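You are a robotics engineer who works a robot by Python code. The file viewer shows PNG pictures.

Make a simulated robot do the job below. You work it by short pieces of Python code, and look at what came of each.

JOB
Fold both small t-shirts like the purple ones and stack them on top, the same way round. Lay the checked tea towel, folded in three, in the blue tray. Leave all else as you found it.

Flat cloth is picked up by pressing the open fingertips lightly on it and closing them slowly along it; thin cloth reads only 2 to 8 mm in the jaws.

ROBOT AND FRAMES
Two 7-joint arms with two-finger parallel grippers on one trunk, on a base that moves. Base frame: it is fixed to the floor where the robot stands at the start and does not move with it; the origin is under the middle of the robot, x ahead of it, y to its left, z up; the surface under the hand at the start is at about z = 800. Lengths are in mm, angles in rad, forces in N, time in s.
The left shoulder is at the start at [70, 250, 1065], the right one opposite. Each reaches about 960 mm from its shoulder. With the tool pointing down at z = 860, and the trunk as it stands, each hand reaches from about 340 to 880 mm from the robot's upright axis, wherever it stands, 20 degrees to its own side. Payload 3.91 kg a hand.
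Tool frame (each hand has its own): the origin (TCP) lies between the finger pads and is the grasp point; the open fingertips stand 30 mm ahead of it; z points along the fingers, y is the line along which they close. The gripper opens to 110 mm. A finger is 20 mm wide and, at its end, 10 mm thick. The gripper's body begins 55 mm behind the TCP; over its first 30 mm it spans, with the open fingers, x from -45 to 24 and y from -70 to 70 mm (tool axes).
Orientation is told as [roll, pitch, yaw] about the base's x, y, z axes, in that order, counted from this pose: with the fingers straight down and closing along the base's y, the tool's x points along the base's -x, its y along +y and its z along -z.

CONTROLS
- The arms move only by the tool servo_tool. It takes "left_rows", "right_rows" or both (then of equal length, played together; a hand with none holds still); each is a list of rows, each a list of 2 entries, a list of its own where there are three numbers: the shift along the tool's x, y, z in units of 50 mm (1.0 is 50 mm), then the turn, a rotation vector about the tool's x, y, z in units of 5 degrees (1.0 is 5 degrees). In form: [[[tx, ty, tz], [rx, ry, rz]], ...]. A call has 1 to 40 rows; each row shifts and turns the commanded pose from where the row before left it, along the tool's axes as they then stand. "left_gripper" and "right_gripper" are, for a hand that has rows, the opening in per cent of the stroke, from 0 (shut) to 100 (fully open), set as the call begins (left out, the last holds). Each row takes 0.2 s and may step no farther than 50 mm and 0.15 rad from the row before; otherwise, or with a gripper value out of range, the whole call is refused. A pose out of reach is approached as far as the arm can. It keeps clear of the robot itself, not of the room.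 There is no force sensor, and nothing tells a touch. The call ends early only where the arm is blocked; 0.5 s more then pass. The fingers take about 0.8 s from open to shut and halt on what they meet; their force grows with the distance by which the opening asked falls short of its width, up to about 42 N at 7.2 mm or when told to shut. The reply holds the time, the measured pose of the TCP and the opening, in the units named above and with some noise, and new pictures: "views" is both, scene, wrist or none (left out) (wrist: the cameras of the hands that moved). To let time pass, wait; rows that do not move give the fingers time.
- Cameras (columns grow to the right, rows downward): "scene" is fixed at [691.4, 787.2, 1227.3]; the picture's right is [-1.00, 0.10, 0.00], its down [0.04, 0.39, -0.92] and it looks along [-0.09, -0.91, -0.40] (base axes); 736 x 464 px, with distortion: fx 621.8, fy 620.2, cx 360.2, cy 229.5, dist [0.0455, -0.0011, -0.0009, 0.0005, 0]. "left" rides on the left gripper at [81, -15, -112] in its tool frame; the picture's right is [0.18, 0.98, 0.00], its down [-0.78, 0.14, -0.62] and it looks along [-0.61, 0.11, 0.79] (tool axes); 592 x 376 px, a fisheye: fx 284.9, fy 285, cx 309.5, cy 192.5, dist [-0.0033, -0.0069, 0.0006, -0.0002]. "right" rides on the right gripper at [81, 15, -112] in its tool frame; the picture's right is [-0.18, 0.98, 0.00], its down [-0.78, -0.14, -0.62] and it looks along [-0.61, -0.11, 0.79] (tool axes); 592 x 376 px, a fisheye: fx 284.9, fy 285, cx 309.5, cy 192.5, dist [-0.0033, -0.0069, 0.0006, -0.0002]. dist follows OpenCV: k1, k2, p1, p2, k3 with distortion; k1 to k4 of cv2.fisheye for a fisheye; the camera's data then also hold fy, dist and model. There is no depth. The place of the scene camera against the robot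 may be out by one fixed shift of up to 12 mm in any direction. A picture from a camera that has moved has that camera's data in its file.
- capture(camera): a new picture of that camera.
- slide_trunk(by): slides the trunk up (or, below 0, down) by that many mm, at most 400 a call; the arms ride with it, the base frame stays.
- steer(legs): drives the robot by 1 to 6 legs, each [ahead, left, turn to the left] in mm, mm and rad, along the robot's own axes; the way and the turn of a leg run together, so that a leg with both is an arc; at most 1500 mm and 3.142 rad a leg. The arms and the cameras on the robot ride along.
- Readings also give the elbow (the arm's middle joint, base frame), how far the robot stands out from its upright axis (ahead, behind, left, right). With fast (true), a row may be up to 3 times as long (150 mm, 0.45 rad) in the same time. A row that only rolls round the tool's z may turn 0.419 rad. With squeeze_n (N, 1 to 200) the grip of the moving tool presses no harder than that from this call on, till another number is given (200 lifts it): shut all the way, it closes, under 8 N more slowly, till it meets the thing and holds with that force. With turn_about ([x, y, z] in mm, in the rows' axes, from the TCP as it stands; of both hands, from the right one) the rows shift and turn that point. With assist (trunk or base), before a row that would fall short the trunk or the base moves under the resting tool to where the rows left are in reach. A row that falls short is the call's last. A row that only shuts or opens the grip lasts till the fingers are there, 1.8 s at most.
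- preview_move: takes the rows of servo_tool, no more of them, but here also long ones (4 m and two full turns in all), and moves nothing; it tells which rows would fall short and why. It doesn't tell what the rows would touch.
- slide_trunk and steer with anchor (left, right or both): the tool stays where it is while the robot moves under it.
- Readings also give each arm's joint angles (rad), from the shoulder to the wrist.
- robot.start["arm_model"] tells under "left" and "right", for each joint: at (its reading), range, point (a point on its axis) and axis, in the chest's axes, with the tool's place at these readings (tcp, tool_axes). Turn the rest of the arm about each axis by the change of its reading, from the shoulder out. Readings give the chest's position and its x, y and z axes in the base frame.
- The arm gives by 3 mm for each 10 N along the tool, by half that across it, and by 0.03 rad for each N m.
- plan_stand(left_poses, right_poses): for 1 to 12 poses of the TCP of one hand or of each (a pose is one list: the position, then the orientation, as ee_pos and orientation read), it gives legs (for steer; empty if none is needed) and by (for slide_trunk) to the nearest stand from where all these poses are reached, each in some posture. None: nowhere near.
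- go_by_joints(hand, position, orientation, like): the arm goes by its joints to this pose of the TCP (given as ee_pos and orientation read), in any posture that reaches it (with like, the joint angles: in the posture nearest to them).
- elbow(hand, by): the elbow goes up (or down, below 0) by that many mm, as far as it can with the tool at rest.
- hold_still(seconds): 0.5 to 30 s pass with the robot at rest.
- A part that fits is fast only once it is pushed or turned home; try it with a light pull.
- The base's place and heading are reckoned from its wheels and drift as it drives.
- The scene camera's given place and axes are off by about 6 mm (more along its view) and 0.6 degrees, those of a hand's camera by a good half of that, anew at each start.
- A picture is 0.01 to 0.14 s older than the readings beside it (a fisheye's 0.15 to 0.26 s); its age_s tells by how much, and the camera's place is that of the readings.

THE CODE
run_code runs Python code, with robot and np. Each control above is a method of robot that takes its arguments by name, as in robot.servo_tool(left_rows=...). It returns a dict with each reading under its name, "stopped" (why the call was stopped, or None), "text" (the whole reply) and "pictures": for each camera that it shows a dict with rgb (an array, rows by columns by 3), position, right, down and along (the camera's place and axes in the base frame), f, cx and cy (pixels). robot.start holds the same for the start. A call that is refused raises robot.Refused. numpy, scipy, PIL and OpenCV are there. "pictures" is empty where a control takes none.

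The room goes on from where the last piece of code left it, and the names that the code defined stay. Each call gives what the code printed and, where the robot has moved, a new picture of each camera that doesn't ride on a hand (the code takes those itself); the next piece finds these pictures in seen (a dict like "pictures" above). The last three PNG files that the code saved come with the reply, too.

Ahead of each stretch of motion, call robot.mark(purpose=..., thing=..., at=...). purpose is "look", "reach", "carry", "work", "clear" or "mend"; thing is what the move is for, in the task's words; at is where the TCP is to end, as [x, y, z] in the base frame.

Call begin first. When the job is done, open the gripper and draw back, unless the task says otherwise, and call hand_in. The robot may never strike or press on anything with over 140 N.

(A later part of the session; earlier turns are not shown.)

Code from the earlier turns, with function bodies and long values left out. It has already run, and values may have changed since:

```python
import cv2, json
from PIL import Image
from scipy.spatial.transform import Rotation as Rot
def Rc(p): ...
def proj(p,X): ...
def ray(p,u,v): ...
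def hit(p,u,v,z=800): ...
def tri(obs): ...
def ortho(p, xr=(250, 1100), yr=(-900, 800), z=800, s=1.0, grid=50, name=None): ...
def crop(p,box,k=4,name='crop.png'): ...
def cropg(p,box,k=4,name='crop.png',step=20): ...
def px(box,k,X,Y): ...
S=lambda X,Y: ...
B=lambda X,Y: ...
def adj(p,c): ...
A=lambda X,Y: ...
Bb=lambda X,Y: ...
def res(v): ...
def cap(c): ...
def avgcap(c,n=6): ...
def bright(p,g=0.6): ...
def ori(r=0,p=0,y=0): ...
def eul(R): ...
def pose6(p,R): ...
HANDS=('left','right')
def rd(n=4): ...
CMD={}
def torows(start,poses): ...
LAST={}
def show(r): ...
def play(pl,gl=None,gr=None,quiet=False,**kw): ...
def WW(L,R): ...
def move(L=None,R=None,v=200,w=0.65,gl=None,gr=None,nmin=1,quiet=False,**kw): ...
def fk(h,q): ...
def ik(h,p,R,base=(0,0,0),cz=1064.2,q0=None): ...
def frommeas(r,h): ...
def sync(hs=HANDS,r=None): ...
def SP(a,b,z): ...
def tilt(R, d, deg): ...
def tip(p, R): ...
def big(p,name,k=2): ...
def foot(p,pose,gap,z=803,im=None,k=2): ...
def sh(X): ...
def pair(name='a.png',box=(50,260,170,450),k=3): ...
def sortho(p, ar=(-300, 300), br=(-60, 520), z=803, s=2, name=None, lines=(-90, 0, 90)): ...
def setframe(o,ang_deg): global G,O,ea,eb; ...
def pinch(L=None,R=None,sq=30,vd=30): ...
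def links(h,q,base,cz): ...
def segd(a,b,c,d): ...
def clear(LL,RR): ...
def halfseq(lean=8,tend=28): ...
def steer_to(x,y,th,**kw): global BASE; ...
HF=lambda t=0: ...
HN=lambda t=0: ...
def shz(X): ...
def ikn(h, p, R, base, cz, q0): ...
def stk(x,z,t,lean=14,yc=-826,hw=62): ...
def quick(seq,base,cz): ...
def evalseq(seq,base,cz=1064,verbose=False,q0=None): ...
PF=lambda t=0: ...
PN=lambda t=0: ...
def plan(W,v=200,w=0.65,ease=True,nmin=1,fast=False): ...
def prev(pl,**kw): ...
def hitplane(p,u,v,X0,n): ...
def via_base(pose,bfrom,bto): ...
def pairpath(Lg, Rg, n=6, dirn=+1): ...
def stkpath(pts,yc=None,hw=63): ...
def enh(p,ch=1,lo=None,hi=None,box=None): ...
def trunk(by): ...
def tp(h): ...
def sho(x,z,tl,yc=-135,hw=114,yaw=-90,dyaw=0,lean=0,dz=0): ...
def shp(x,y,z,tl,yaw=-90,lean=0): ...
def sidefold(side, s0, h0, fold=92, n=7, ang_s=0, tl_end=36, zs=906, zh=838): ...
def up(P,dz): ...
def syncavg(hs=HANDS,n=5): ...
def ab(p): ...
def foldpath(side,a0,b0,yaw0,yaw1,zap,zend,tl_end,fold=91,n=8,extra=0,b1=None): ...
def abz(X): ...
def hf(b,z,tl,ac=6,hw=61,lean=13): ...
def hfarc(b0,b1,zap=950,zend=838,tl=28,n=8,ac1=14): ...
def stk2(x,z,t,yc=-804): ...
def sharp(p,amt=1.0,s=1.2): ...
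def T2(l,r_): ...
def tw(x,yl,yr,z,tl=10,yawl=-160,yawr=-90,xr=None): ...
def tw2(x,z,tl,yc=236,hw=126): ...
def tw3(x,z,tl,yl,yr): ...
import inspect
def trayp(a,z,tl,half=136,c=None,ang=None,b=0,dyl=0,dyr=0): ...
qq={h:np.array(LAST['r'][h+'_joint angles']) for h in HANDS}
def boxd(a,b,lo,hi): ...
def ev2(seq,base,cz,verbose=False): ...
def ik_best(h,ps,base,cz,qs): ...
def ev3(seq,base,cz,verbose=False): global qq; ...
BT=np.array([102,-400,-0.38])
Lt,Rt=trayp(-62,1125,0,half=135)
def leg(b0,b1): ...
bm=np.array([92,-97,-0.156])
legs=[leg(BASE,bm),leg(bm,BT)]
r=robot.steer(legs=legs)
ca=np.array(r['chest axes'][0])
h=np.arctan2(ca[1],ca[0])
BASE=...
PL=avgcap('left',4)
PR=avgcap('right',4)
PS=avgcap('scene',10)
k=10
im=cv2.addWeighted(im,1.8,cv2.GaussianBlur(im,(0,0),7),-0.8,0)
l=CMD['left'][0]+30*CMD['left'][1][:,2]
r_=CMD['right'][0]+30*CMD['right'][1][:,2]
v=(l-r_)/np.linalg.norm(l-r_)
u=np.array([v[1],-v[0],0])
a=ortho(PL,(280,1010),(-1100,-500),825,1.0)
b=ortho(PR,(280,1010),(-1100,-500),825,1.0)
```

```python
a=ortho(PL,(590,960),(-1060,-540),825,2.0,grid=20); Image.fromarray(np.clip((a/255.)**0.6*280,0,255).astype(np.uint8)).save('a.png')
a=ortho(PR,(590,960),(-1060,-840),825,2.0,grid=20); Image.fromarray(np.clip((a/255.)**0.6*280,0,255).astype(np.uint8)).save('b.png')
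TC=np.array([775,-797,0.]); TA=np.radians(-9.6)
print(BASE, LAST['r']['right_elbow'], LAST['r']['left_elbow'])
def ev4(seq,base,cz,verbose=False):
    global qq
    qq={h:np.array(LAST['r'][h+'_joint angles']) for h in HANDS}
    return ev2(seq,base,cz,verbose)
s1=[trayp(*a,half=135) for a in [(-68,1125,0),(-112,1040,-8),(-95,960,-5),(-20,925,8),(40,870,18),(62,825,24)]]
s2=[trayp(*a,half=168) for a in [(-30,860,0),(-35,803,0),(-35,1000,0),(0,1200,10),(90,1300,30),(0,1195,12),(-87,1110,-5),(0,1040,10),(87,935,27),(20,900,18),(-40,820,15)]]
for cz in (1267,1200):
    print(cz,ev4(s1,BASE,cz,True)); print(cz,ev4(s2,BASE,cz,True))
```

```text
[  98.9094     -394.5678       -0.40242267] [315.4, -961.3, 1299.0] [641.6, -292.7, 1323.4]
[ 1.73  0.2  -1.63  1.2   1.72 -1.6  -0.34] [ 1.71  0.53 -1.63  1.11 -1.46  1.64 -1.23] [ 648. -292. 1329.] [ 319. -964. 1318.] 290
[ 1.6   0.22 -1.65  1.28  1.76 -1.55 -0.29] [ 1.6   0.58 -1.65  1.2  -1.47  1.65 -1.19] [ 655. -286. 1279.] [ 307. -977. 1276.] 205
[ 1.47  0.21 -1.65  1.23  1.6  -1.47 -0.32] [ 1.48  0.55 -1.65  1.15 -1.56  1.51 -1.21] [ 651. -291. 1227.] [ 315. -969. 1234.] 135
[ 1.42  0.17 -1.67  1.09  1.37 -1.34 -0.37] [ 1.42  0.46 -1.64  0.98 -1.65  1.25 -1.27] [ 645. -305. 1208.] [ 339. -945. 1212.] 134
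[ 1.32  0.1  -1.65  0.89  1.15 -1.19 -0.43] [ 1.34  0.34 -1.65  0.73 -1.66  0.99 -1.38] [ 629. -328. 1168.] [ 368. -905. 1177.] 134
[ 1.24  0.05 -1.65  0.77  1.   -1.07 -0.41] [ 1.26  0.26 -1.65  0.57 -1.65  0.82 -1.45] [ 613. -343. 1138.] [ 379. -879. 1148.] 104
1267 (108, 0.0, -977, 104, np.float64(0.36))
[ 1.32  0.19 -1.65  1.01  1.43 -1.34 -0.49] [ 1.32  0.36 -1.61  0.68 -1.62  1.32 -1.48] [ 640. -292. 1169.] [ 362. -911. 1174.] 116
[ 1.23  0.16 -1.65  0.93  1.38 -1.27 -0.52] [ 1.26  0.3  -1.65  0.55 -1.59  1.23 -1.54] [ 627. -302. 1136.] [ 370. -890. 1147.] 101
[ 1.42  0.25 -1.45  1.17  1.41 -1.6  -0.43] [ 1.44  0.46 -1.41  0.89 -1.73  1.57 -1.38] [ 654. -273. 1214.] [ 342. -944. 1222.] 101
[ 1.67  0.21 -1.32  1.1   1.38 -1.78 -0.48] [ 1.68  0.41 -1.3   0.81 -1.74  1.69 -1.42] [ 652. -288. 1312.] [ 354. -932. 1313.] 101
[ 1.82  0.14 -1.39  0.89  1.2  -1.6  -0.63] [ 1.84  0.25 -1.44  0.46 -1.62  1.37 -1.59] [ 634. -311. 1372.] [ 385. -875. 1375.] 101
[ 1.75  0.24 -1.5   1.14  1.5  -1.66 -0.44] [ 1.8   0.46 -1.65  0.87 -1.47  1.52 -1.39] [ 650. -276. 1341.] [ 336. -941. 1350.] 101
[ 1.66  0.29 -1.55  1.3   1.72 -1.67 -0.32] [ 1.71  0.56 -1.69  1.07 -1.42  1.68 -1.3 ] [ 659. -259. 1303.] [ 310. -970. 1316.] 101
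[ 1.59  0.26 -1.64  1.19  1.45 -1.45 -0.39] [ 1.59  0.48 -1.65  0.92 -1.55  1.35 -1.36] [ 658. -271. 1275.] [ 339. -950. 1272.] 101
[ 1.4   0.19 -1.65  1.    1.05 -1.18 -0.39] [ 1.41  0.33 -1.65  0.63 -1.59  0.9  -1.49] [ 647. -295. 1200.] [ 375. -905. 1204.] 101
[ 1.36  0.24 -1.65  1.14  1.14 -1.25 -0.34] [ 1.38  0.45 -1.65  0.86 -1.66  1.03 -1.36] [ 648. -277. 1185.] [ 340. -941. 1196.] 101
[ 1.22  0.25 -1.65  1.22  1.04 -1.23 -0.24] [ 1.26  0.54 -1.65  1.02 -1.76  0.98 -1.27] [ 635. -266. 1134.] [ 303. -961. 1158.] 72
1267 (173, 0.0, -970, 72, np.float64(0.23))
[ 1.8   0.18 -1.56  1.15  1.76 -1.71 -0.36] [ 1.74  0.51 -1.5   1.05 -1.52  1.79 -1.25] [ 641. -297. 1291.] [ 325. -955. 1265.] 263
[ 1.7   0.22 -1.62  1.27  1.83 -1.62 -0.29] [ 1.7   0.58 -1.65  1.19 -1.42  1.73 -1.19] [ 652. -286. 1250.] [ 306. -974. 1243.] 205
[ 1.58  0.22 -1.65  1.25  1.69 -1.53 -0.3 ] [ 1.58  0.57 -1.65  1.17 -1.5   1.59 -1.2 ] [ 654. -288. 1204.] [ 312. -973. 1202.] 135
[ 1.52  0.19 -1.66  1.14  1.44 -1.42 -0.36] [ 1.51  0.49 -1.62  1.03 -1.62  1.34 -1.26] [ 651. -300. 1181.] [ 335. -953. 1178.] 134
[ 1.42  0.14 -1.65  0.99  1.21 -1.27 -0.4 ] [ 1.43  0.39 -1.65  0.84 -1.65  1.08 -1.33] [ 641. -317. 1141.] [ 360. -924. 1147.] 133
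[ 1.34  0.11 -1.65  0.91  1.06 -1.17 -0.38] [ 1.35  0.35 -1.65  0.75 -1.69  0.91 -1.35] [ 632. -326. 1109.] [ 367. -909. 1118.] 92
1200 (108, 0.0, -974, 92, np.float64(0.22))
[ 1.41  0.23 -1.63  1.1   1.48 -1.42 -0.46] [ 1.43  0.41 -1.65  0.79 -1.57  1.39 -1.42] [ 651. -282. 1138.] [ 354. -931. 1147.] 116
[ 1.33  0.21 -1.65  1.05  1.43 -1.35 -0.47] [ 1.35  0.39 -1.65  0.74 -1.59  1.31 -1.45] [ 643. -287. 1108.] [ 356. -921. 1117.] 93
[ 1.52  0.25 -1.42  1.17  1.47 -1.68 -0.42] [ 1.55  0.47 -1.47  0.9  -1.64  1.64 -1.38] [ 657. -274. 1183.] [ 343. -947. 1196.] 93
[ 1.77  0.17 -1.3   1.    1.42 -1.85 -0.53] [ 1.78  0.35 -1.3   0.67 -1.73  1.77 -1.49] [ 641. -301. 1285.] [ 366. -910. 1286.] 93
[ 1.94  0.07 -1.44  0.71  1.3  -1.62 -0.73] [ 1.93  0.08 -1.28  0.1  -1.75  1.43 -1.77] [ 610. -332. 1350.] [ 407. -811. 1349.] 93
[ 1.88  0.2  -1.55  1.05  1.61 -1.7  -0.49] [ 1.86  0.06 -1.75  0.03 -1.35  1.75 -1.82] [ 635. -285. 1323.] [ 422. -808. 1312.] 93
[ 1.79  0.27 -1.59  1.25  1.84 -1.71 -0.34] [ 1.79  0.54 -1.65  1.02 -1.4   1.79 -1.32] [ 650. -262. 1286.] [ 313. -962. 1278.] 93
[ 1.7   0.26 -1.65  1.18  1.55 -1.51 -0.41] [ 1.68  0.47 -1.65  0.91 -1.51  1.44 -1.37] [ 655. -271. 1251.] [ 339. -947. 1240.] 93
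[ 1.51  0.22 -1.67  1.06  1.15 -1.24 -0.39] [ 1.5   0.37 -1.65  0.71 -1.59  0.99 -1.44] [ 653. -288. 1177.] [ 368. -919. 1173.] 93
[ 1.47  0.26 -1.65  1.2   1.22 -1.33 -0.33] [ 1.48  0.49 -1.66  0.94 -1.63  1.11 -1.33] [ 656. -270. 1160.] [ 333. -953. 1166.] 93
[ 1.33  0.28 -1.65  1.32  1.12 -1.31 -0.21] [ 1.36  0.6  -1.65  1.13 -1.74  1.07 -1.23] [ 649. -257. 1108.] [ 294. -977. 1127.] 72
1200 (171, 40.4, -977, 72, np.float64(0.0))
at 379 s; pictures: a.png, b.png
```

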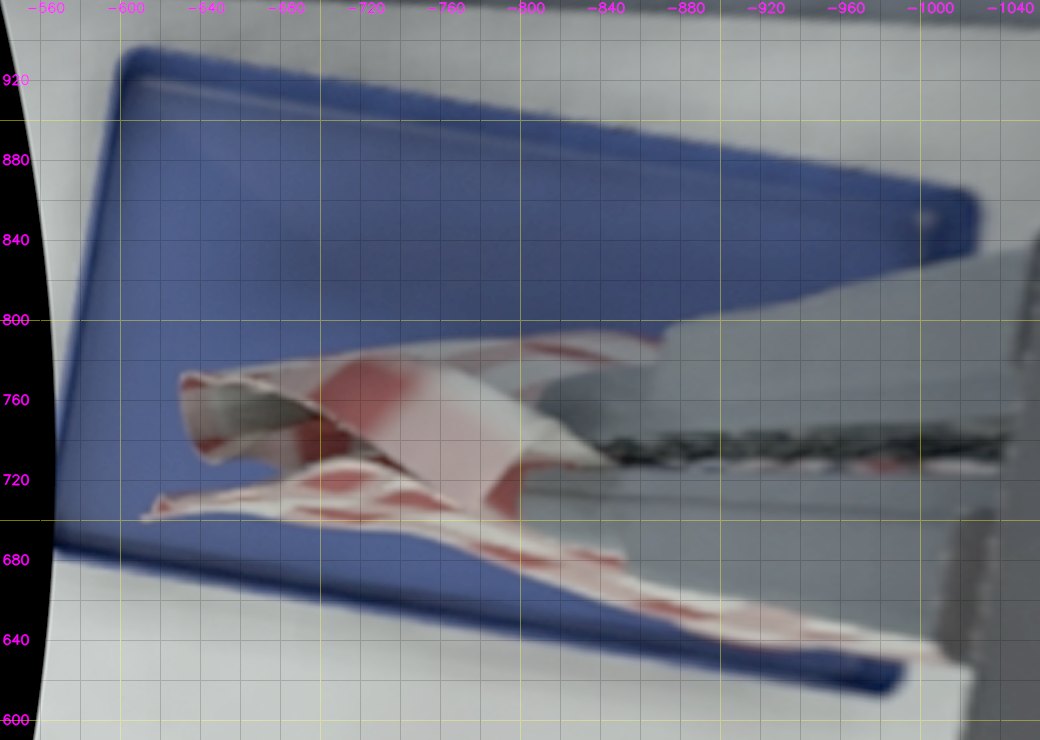

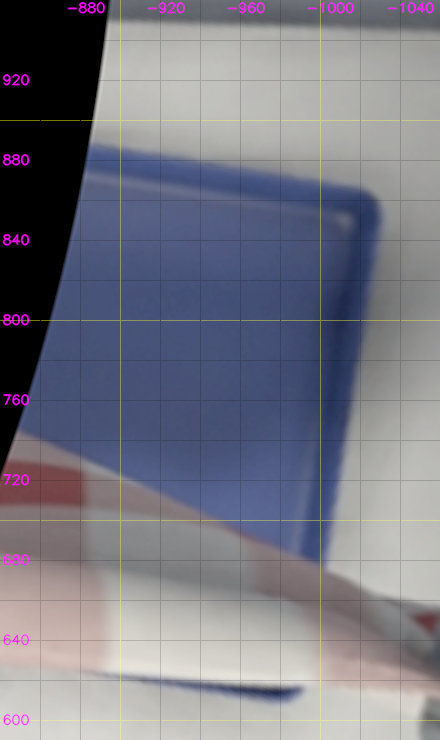

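```python
wp=[trayp(*a,half=135) for a in [(-106,1050,-7),(-98,968,-5),(-28,935,8),(33,880,18),(62,827,22)]]
pl=plan(WW([w[0] for w in wp],[w[1] for w in wp]),[110,100,110,110,90])
if prev(pl):
    robot.mark(purpose='carry',thing='checked tea towel',at=wp[-1][0][0].round().tolist())
    r=play(pl); print(r['right_elbow'])
    PL=avgcap('left',4);PR=avgcap('right',4);PS=avgcap('scene',4)
    Image.fromarray(np.hstack([PL['rgb'],PR['rgb']])).save('b.png')
    Image.fromarray(cv2.resize(PS['rgb'][30:190,170:400],None,fx=5,fy=5,interpolation=cv2.INTER_CUBIC)).save('c.png')
```

```text
20 rows: every row is in reach
left [ 847.9 -672.6  855.4] [ 22.2   0.1 -99.8] gap 3.2 cmd [ 847.6 -672.4  854.8] q [1.316, 0.028, -1.805, 0.749, 1.19, -1.03, -0.422]
right [ 801.  -937.7  854.1] [ 21.7   0.1 -99.6] gap 2.1 cmd [ 802.5 -938.6  854.8] q [1.237, 0.246, -1.487, 0.532, -1.77, 0.911, -1.494]
t 384.1 stopped None base [98.4, -394.5, -0.403] chest [103.3, -395.9, 1269.1]
[375.4, -869.8, 1142.8]
at 384 s; pictures: scene, b.png, c.png
```

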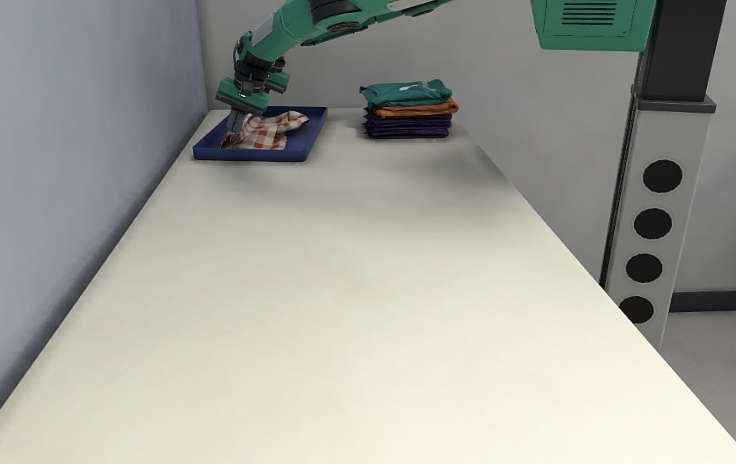

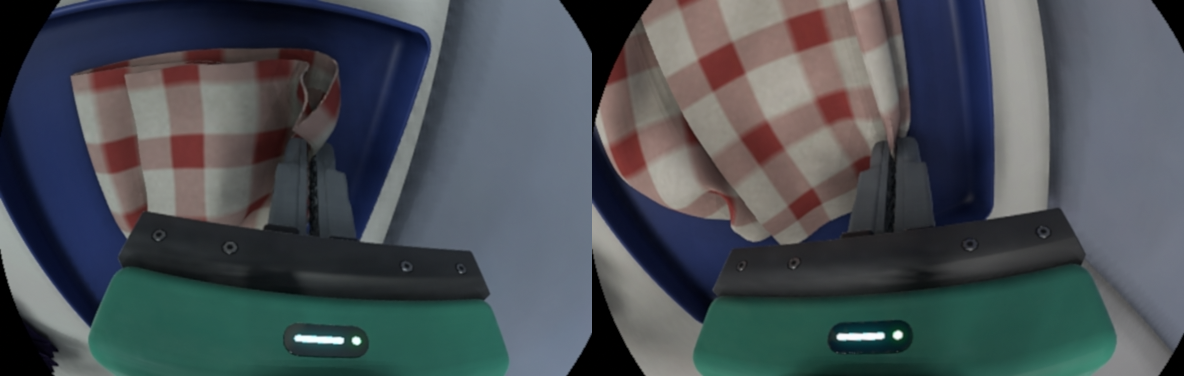

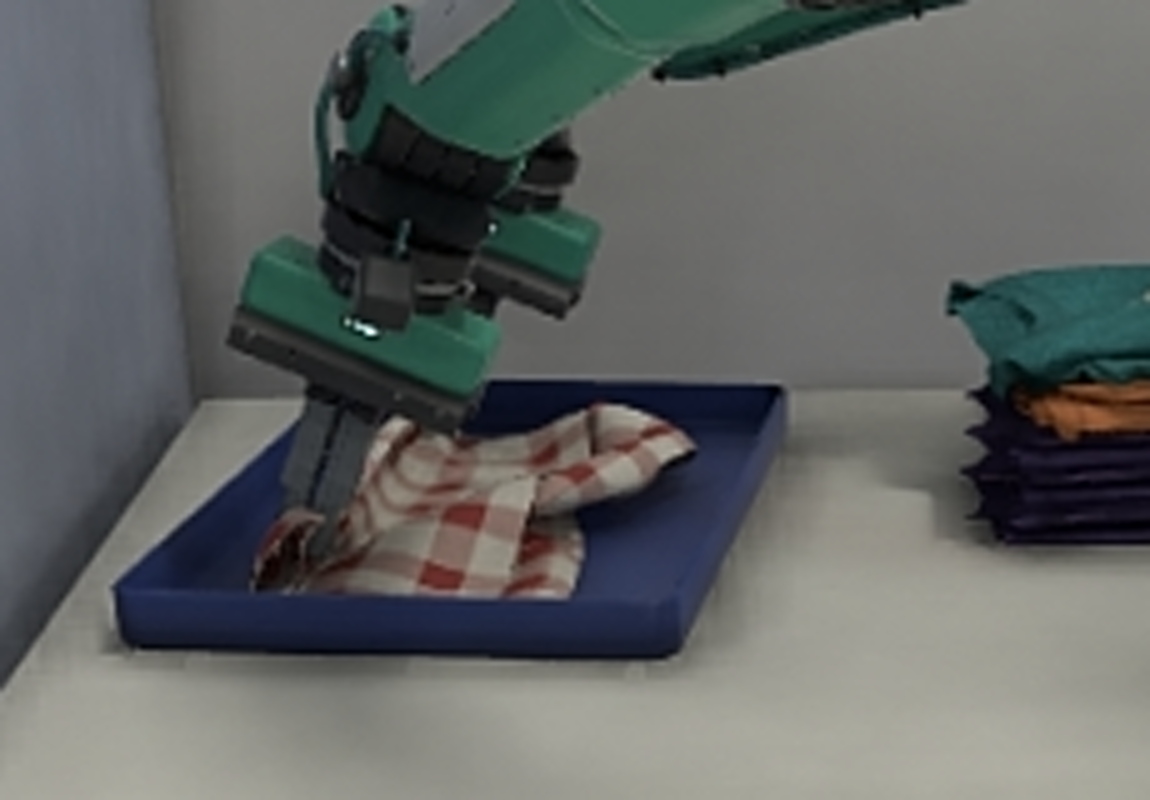

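```python
U=np.array([np.cos(TA),np.sin(TA),0]); Vv=np.array([-np.sin(TA),np.cos(TA),0])
def tort(p,ar=(-160,160),br=(-240,240),z=808,s=2.0,grid=20,g=0.7):
    A=np.arange(ar[1],ar[0],-1/s); B=np.arange(br[1],br[0],-1/s); Bm,Am=np.meshgrid(B,A)
    X=TC+Am[...,None]*U+Bm[...,None]*Vv+np.array([0,0,z]); uv=proj(p,X).astype(np.float32)
    im=cv2.remap(p['rgb'],uv[...,0],uv[...,1],cv2.INTER_CUBIC); im=np.clip((im/255.)**g*275,0,255).astype(np.uint8); ov=im.copy()
    for a in range(int(np.ceil(ar[0]/grid)*grid),ar[1],grid):
        r=int((ar[1]-a)*s); cv2.line(ov,(0,r),(im.shape[1],r),(255,255,0) if a%100==0 else (0,0,0),1)
    for b in range(int(np.ceil(br[0]/grid)*grid),br[1],grid):
        c=int((br[1]-b)*s); cv2.line(ov,(c,0),(c,im.shape[0]),(255,255,0) if b%100==0 else (0,0,0),1)
    im=cv2.addWeighted(im,0.78,ov,0.22,0)
    for a in range(int(np.ceil(ar[0]/40)*40),ar[1],40): cv2.putText(im,str(a),(2,int((ar[1]-a)*s)+4),0,0.45,(255,0,255),1,cv2.LINE_AA)
    for b in range(int(np.ceil(br[0]/40)*40),br[1],40): cv2.putText(im,str(b),(int((br[1]-b)*s)-12,12),0,0.45,(255,0,255),1,cv2.LINE_AA)
    return im
def ab(X): d=np.asarray(X,float)-TC; return np.round([d@U,d@Vv,X[2]],1)
Image.fromarray(np.hstack([tort(PL,br=(-20,240),s=2.4),tort(PR,br=(-240,20),s=2.4)])).save('a.png')
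Image.fromarray(cv2.resize(np.clip((PR['rgb'][0:290,0:360]/255.)**0.7*280,0,255).astype(np.uint8),None,fx=3.2,fy=3.2,interpolation=cv2.INTER_CUBIC)).save('b.png')
```

```text
at 384 s; pictures: a.png, b.png
```

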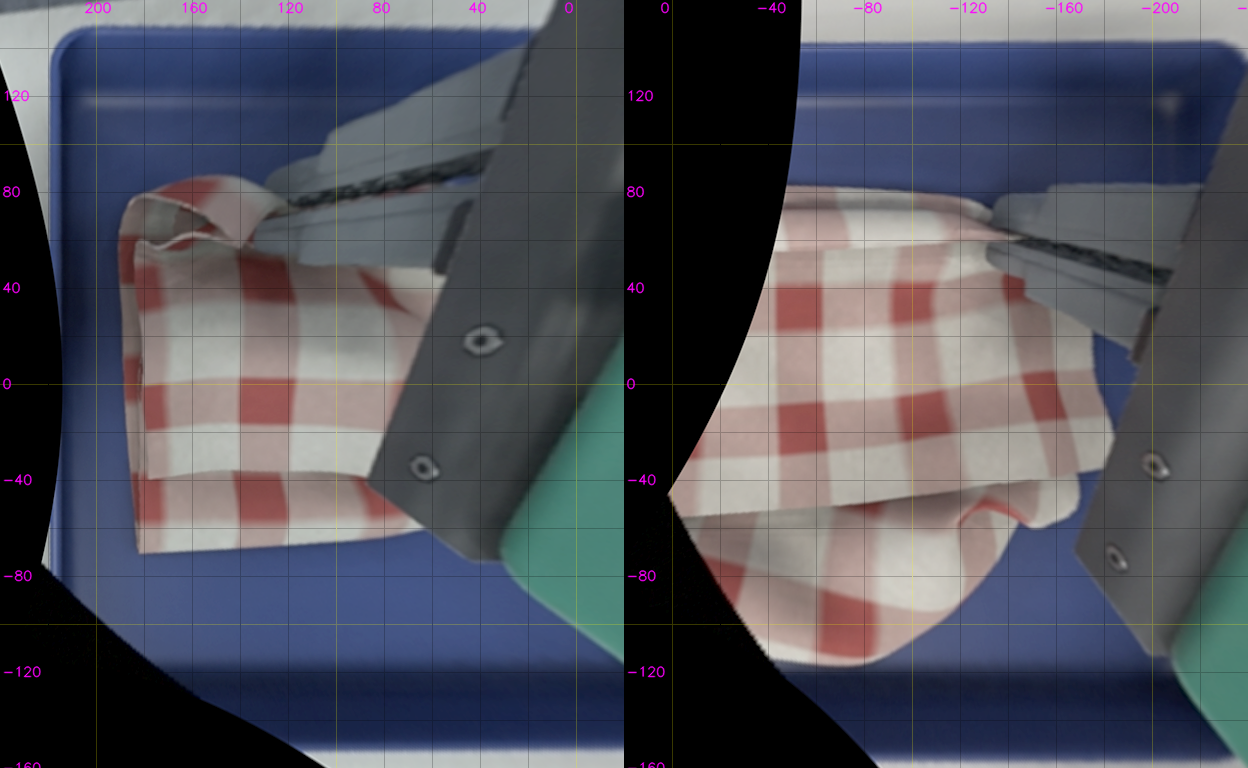

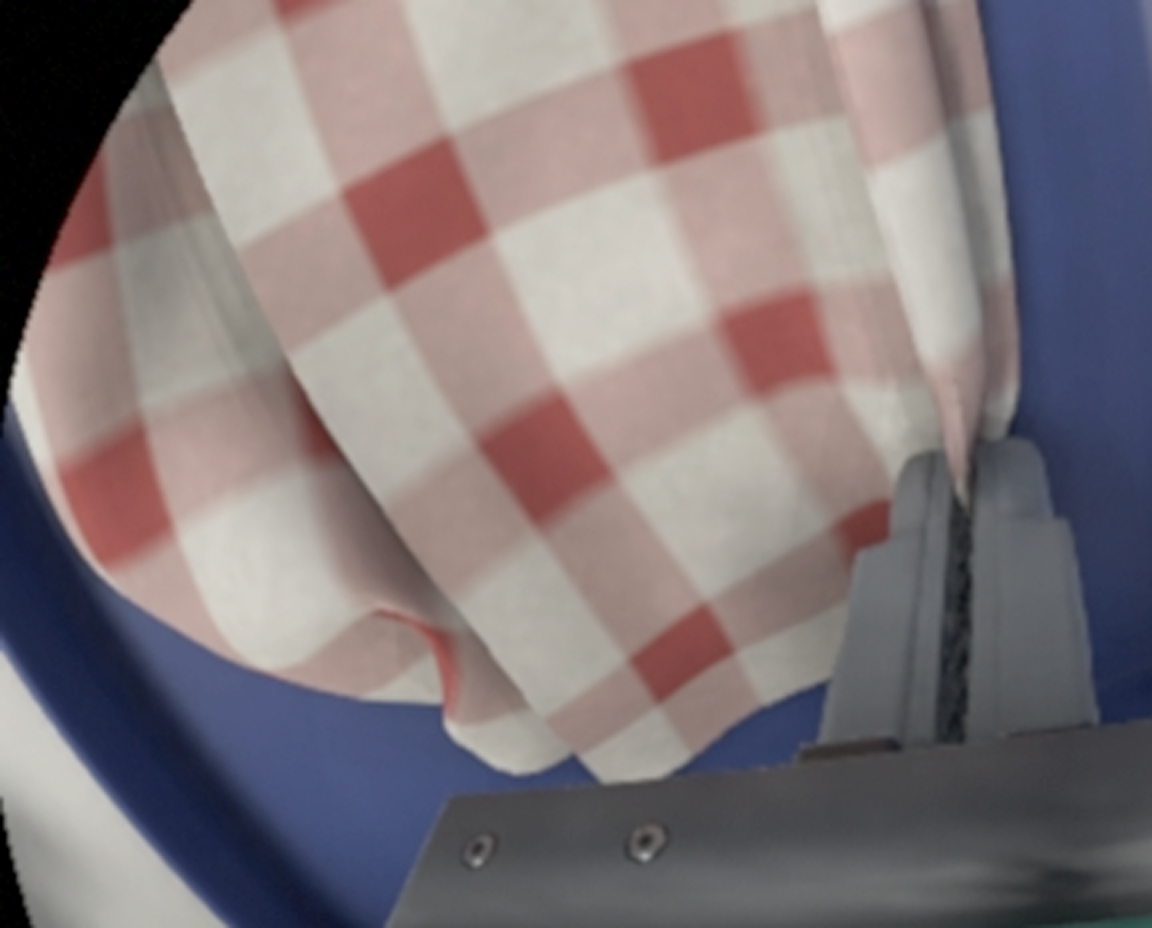

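```python
robot.mark(purpose='mend',thing='checked tea towel',at=trayp(-14,862,0,half=163)[0][0].round().tolist())
w0=trayp(62,830,22,half=135)
move(L=[w0[0]],R=[w0[1]],gl=40,gr=40,nmin=2,quiet=True)
wp=[trayp(48,868,18,half=138),trayp(10,880,8,half=154),trayp(-14,862,0,half=163)]
pl=plan(WW([w[0] for w in wp],[w[1] for w in wp]),120)
if prev(pl):
    r=play(pl); print(r['right_elbow'])
    for h in HANDS: print(h,np.round(np.array(r[h+'_ee_pos'])-CMD[h][0],1))
    PL=avgcap('left',5);PR=avgcap('right',5);PS=avgcap('scene',4)
    Image.fromarray(np.clip((np.hstack([PL['rgb'],PR['rgb']])/255.)**0.7*280,0,255).astype(np.uint8)).save('b.png')
    Image.fromarray(cv2.resize(PS['rgb'][30:190,170:400],None,fx=5,fy=5,interpolation=cv2.INTER_CUBIC)).save('c.png')
    Image.fromarray(np.hstack([tort(PL,br=(-20,240),s=2.4),tort(PR,br=(-240,20),s=2.4)])).save('a.png')
```

```text
6 rows: every row is in reach
left [ 789.7 -634.7  894.7] [  0.   -0.2 -99.6] gap 39.9 cmd [ 788.4 -633.9  892. ] q [1.363, 0.148, -1.703, 0.918, 1.501, -1.311, -0.546]
right [ 734.1 -952.8  894.8] [ -0.1   0.2 -99.7] gap 40.2 cmd [ 734.  -955.4  892. ] q [1.316, 0.295, -1.518, 0.569, -1.684, 1.351, -1.525]
t 386.8 stopped None base [98.4, -394.5, -0.403] chest [103.1, -395.9, 1269.0]
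[373.9, -885.9, 1169.9]
left [ 1.3 -0.8  2.7]
right [0.1 2.6 2.8]
at 387 s; pictures: scene, b.png, c.png, a.png
```

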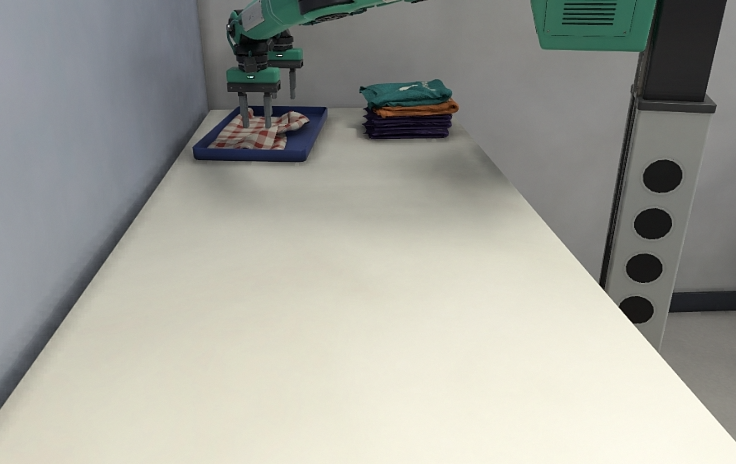

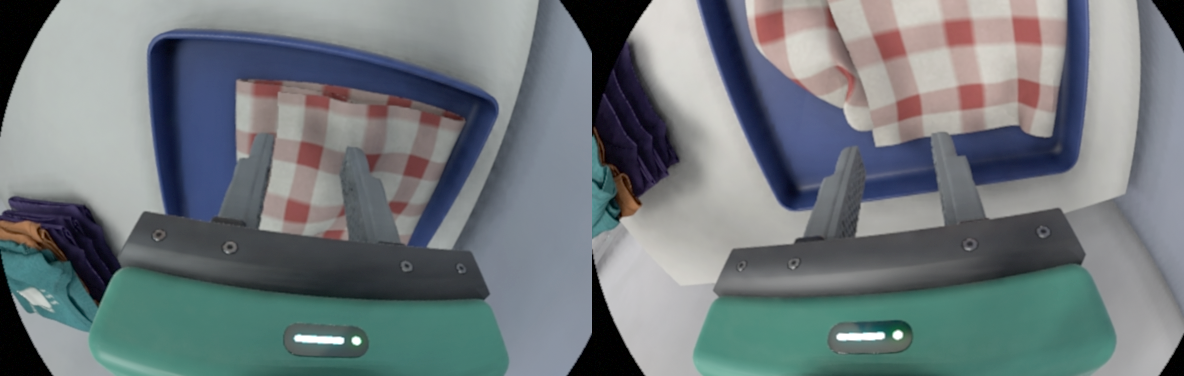

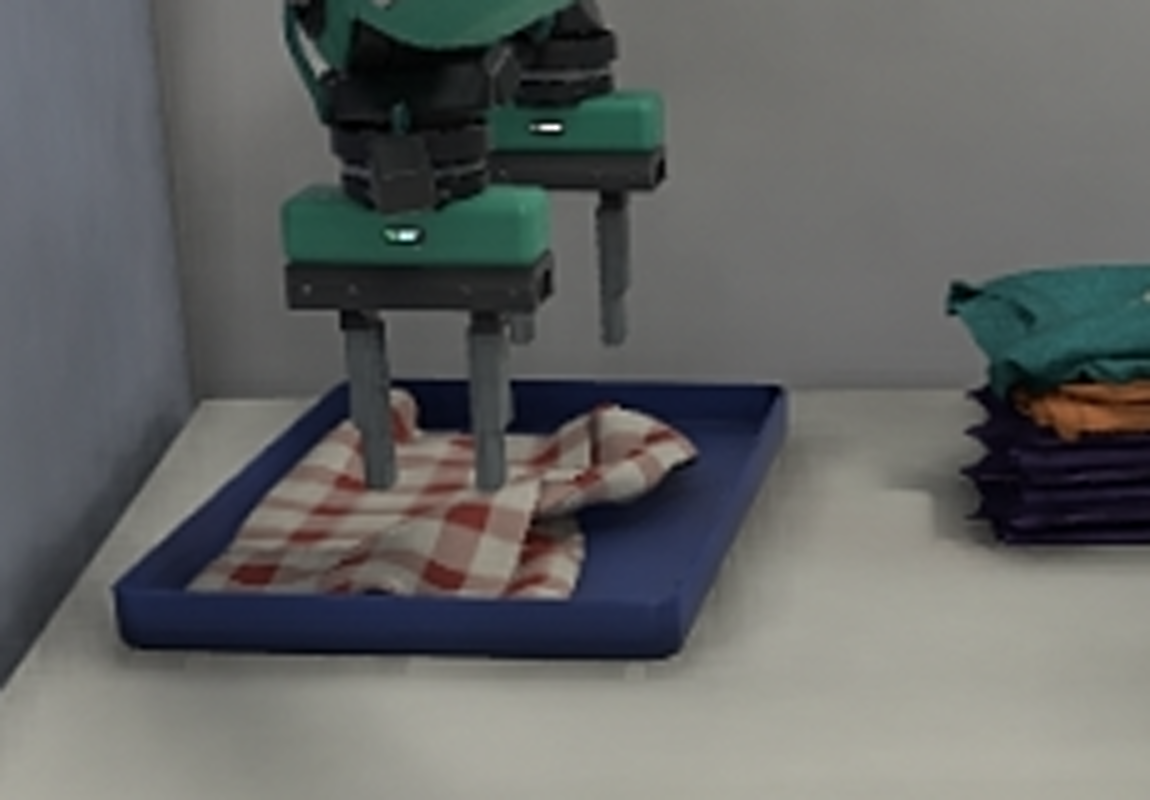

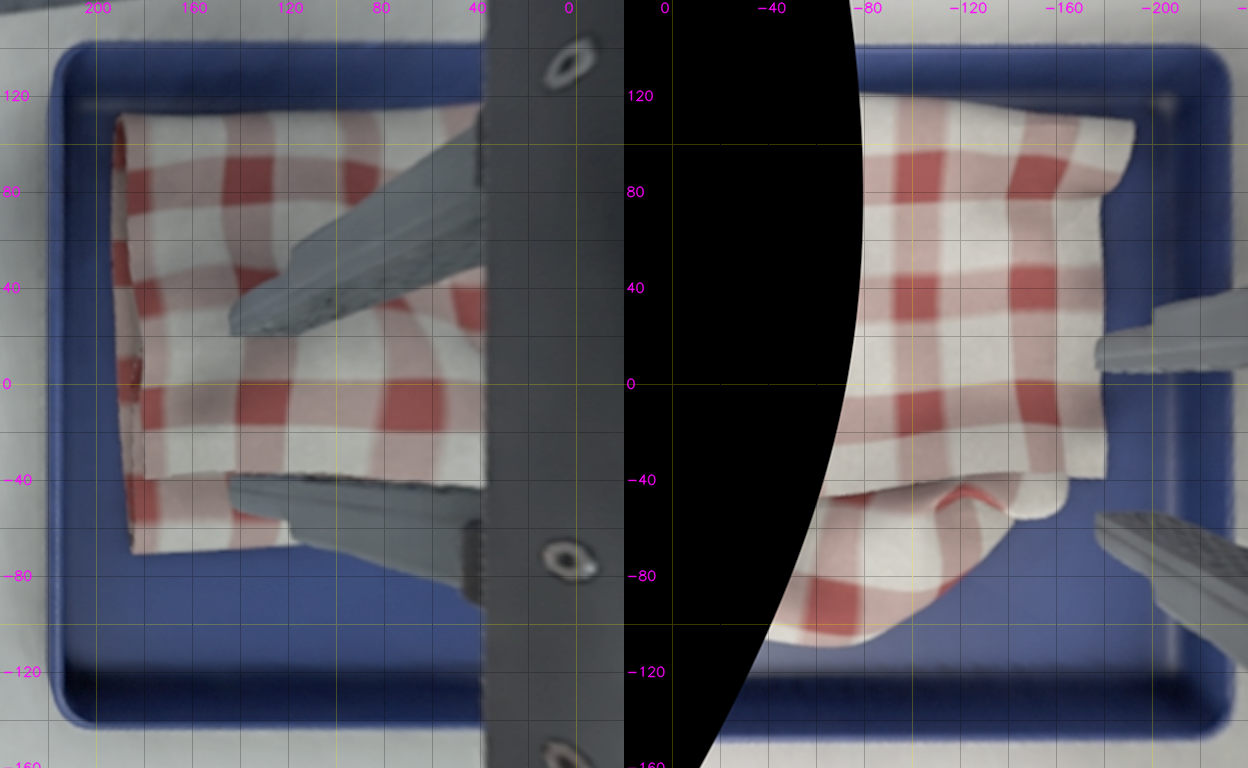

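```python
def off(n=6):
    o={}
    for h,s in (('left',-15),('right',15)):
        P=np.mean([robot.capture(camera=h)['pictures'][h]['position'] for _ in range(n)],0)
        o[h]=(P-(CMD[h][0]+CMD[h][1]@[81,s,-112])).round(1)
    return o
o0=off(); print(o0)
def tray2(al,bl,ar,br,zl,zr=None,tl=0):
    yw=np.degrees(TA)-90; R=tilt(ori(0,0,yw),U,tl)
    return tip(TC+al*U+bl*Vv+[0,0,zl],R),tip(TC+ar*U+br*Vv+[0,0,zl if zr is None else zr],R)
robot.mark(purpose='mend',thing='checked tea towel',at=tray2(-11,163,-11,-168,806)[0][0].round().tolist())
w0=tray2(-12,164,-11,-169,825); w1=tray2(-12,164,-11,-169,805,804)
pl=plan(WW([w0[0],w1[0]],[w0[1],w1[1]]),[80,35])
if prev(pl):
    r=play(pl,gl=37,gr=37); print(off())
    PL=avgcap('left',4);PR=avgcap('right',4)
    ims=[cv2.resize(np.clip((p['rgb'][40:240,170:450]/255.)**0.7*280,0,255).astype(np.uint8),None,fx=2.4,fy=2.4,interpolation=cv2.INTER_CUBIC) for p in (PL,PR)]
    Image.fromarray(np.hstack(ims)).save('a.png')
```

```text
{'left': array([0.3, 1. , 2.9]), 'right': array([0.3, 2.6, 2.9])}
7 rows: right hand would fall short: row 5 (row 5: the arm is stretched; short by 5.0 mm and 0.0 rad; the last pose is in reach with the trunk moved by -50.0 mm; with assist the robot looks for a place from which the rows are in reach)
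at 387 s; pictures: scene
```

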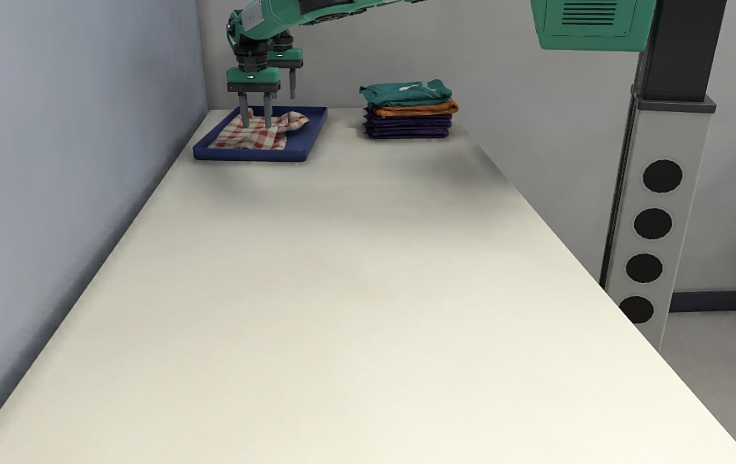

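```python
r=robot.slide_trunk(by=-40); LAST['r']=r; print(r['stopped'],r['chest position'])
for h in HANDS: CMD[h]=(CMD[h][0]+[0,0,-40],CMD[h][1])
o=off(); print(o)
for h in HANDS: CMD[h]=(CMD[h][0]+o[h],CMD[h][1])
w1=tray2(-11.5,163,-11,-167,805.5,804.5)
pl=plan(WW([w1[0]],[w1[1]]),35)
if prev(pl):
    r=play(pl,gl=37,gr=37); print(off())
    PL=avgcap('left',4);PR=avgcap('right',4)
    ims=[cv2.resize(np.clip((p['rgb'][40:240,170:450]/255.)**0.7*280,0,255).astype(np.uint8),None,fx=2.4,fy=2.4,interpolation=cv2.INTER_CUBIC) for p in (PL,PR)]
    Image.fromarray(np.hstack(ims)).save('a.png')
```

```text
None [102.7, -395.8, 1227.9]
{'left': array([2.2, 1.5, 4.8]), 'right': array([0.2, 3.1, 3.2])}
5 rows: every row is in reach
left [ 790.2 -637.6  837.4] [  0.2  -0.1 -99.6] gap 37.4 cmd [ 790.8 -634.4  835.5] q [1.337, 0.12, -1.709, 0.86, 1.496, -1.288, -0.571]
right [ 736.2 -960.5  836.5] [  0.1   0.2 -99.6] gap 37.5 cmd [ 736.3 -959.8  834.5] q [1.295, 0.227, -1.515, 0.41, -1.67, 1.318, -1.618]
t 389.2 stopped None base [98.4, -394.4, -0.403] chest [102.4, -394.7, 1227.8]
{'left': array([-1.2, -2. ,  3.7]), 'right': array([1.1, 0.1, 2.4])}
at 389 s; pictures: scene, a.png
```

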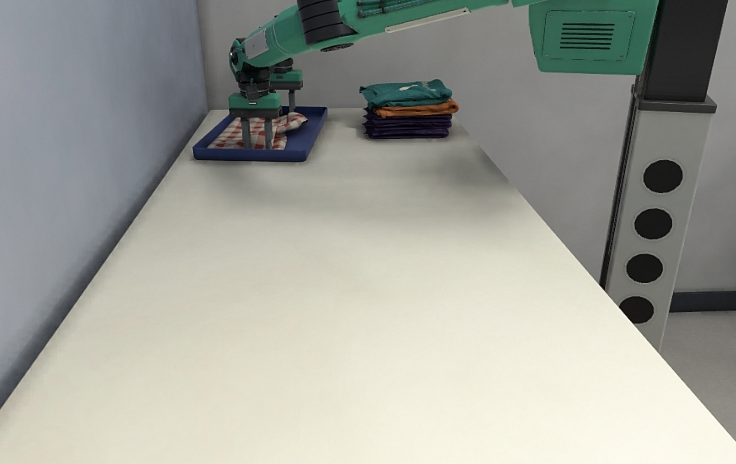

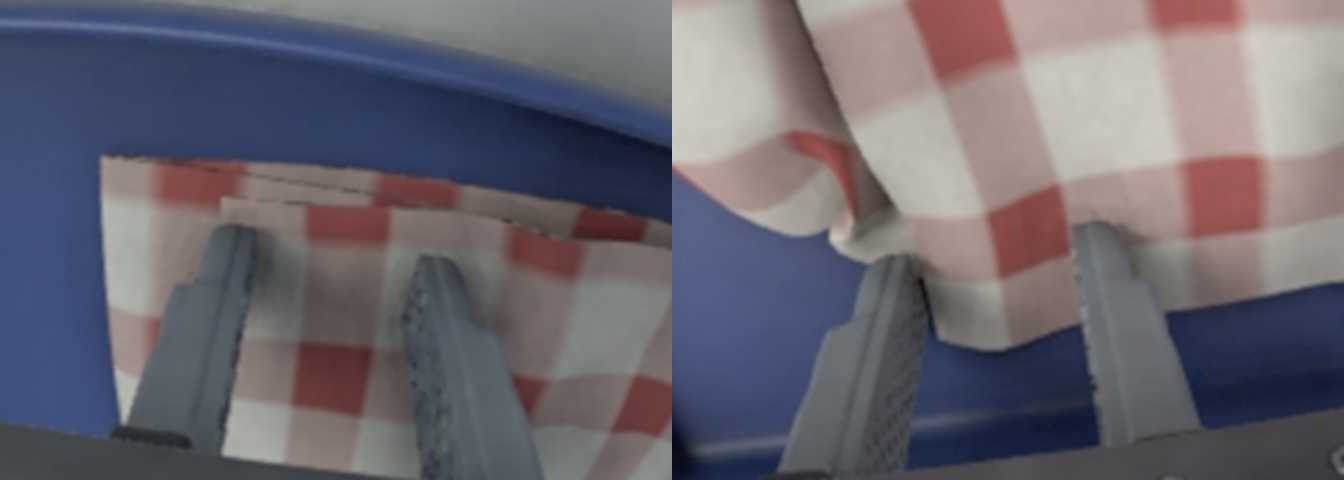

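```python
PR=avgcap('right',8)
T=CMD['right']; T=(T[0]+[1.1,0.1,2.4],T[1])
im=foot(PR,T,37.5,z=807,k=8)
im=np.clip((im[8*110:8*220,8*230:8*380]/255.)**0.7*280,0,255).astype(np.uint8)
Image.fromarray(im).save('a.png')
Image.fromarray(tort(PR,ar=(-70,40),br=(-200,-110),z=807,s=8,grid=10)).save('b.png')
```

```text
at 389 s; pictures: a.png, b.png
```

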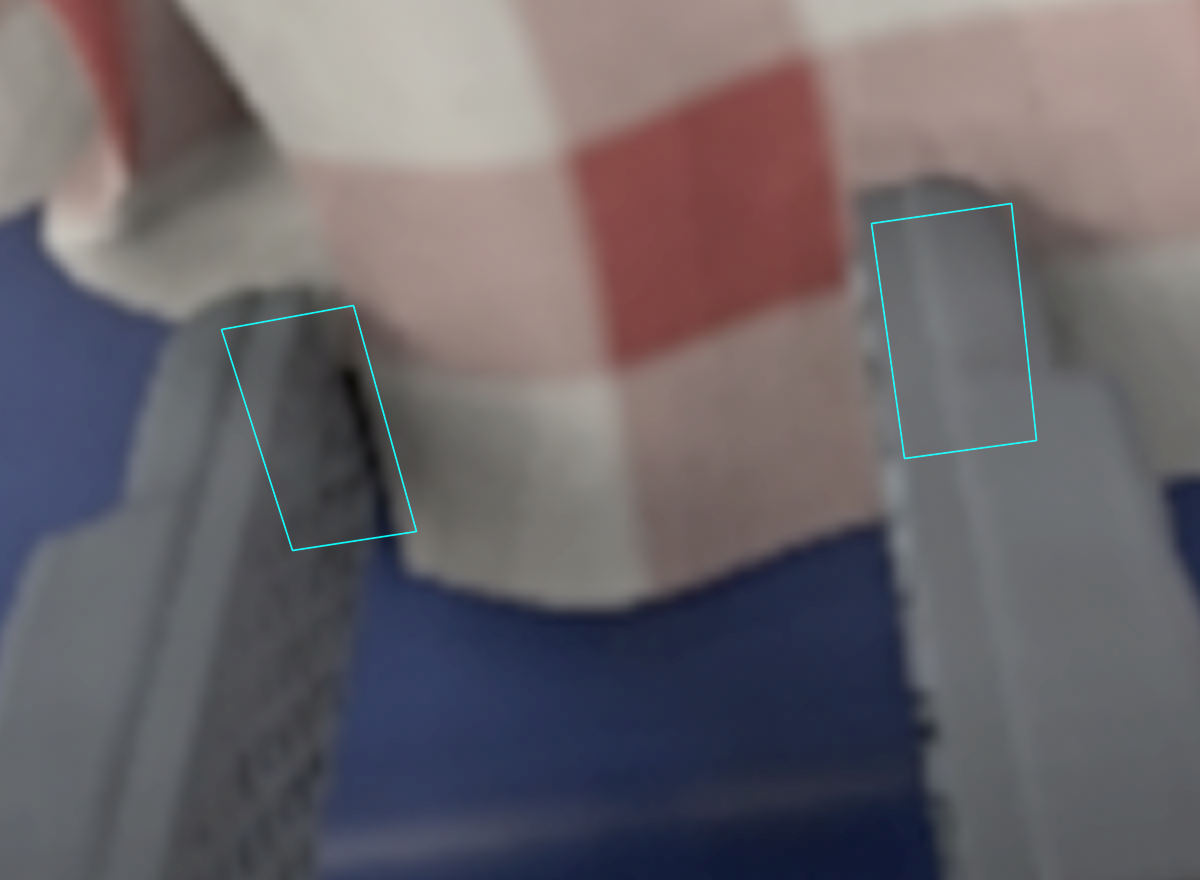

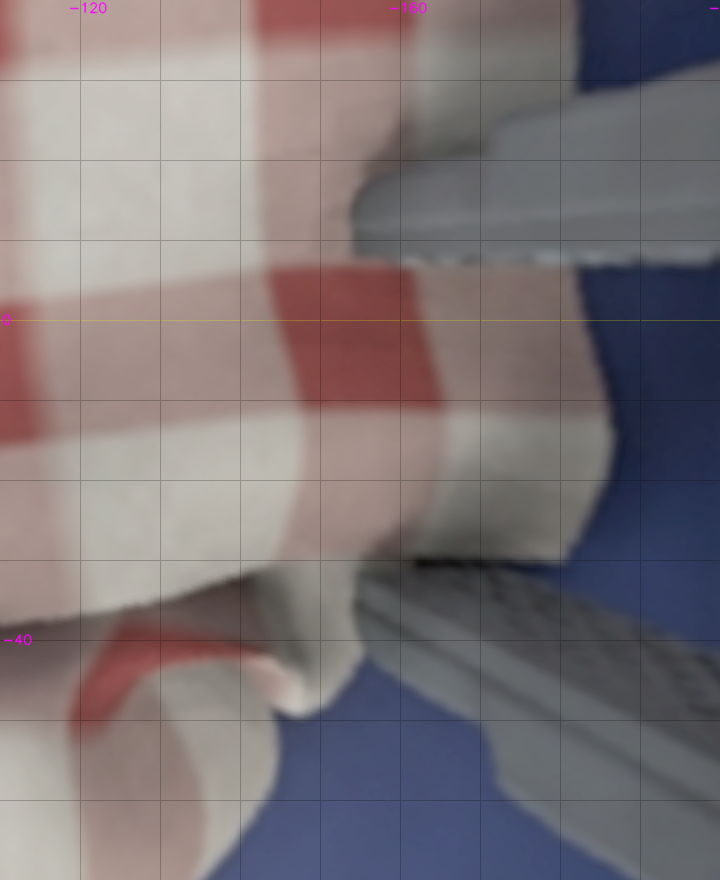

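```python
robot.mark(purpose='mend',thing='checked tea towel',at=w1[0][0].round().tolist())
r=move(L=[w1[0]],R=[w1[1]],gl=0,gr=0,nmin=3,squeeze_n=35)
PL=avgcap('left',4);PR=avgcap('right',4)
ims=[cv2.resize(np.clip((p['rgb'][40:240,170:450]/255.)**0.7*280,0,255).astype(np.uint8),None,fx=2.4,fy=2.4,interpolation=cv2.INTER_CUBIC) for p in (PL,PR)]
Image.fromarray(np.hstack(ims)).save('a.png')
```

```text
left [ 789.1 -636.6  837.9] [   0.1    0.2 -100. ] gap 0.0 cmd [ 790.8 -634.4  835.5] q [1.337, 0.117, -1.709, 0.855, 1.492, -1.292, -0.574]
right [ 737.2 -960.2  836.2] [  0.1   0.2 -99.5] gap 3.7 cmd [ 736.3 -959.8  834.5] q [1.297, 0.216, -1.513, 0.387, -1.669, 1.319, -1.63]
t 394.8 stopped None base [98.4, -394.5, -0.403] chest [102.4, -394.8, 1227.6]
at 395 s; pictures: scene, a.png
```

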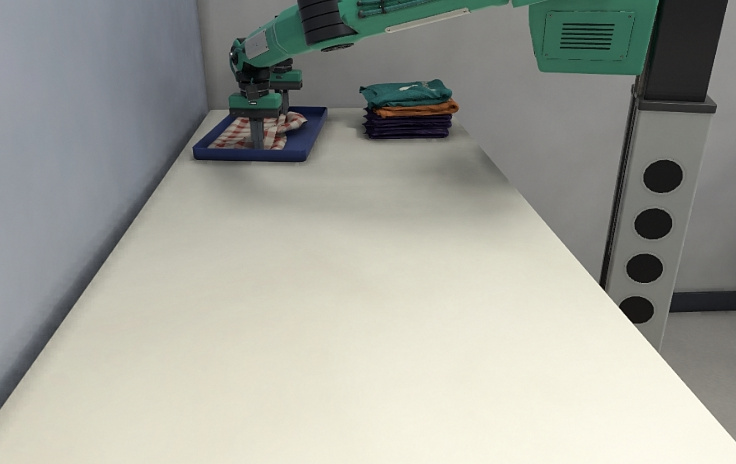

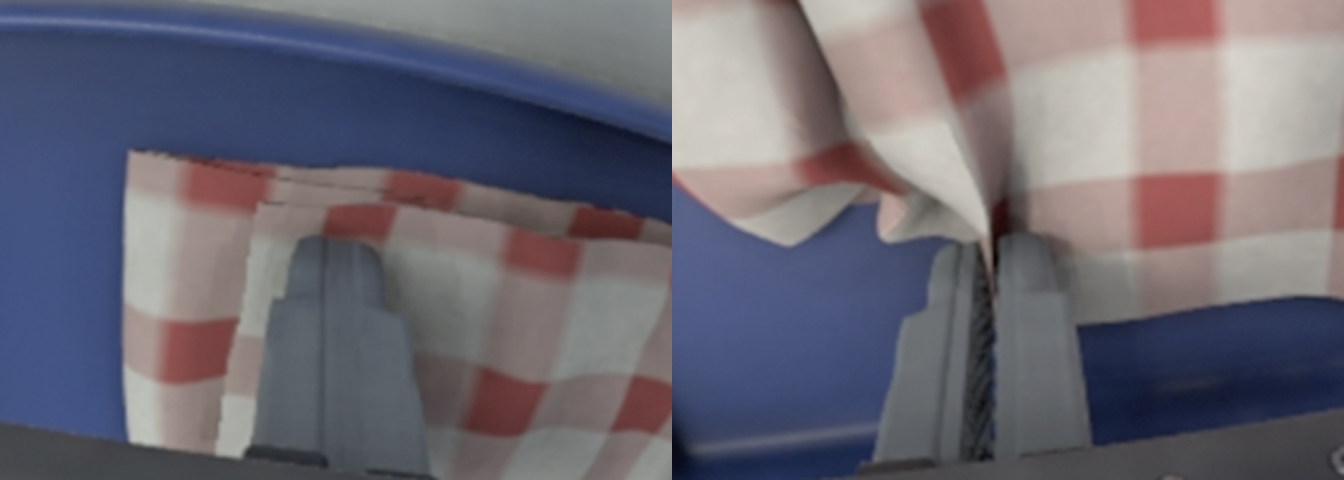

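```python
Image.fromarray(tort(PL,ar=(-90,70),br=(100,210),z=809,s=6,grid=10)).save('b.png')
robot.mark(purpose='mend',thing='checked tea towel',at=tray2(0,163,0,0,806)[0][0].round().tolist())
r=move(L=[tray2(-8,165,0,0,822)[0]],v=60,quiet=True)
r=move(L=[tray2(-2,166,0,0,826)[0]],v=60,gl=48,nmin=2)
PL=avgcap('left',5)
Image.fromarray(tort(PL,ar=(-90,70),br=(100,210),z=809,s=6,grid=10)).save('c.png')
Image.fromarray(cv2.resize(np.clip((PL['rgb'][40:240,170:450]/255.)**0.7*280,0,255).astype(np.uint8),None,fx=4,fy=4,interpolation=cv2.INTER_CUBIC)).save('a.png')
```

```text
left [ 798.9 -636.1  854.8] [ -0.1   0.2 -99.8] gap 48.4 cmd [ 800.7 -633.   856. ] q [1.356, 0.122, -1.691, 0.848, 1.499, -1.321, -0.592]
right [ 737.3 -959.9  836.1] [  0.1   0.2 -99.5] gap 3.9 cmd [ 736.3 -959.8  834.5] q [1.297, 0.223, -1.515, 0.403, -1.67, 1.319, -1.621]
t 396.9 stopped None base [98.4, -394.5, -0.403] chest [103.8, -396.7, 1227.1]
at 397 s; pictures: scene, b.png, c.png, a.png
```

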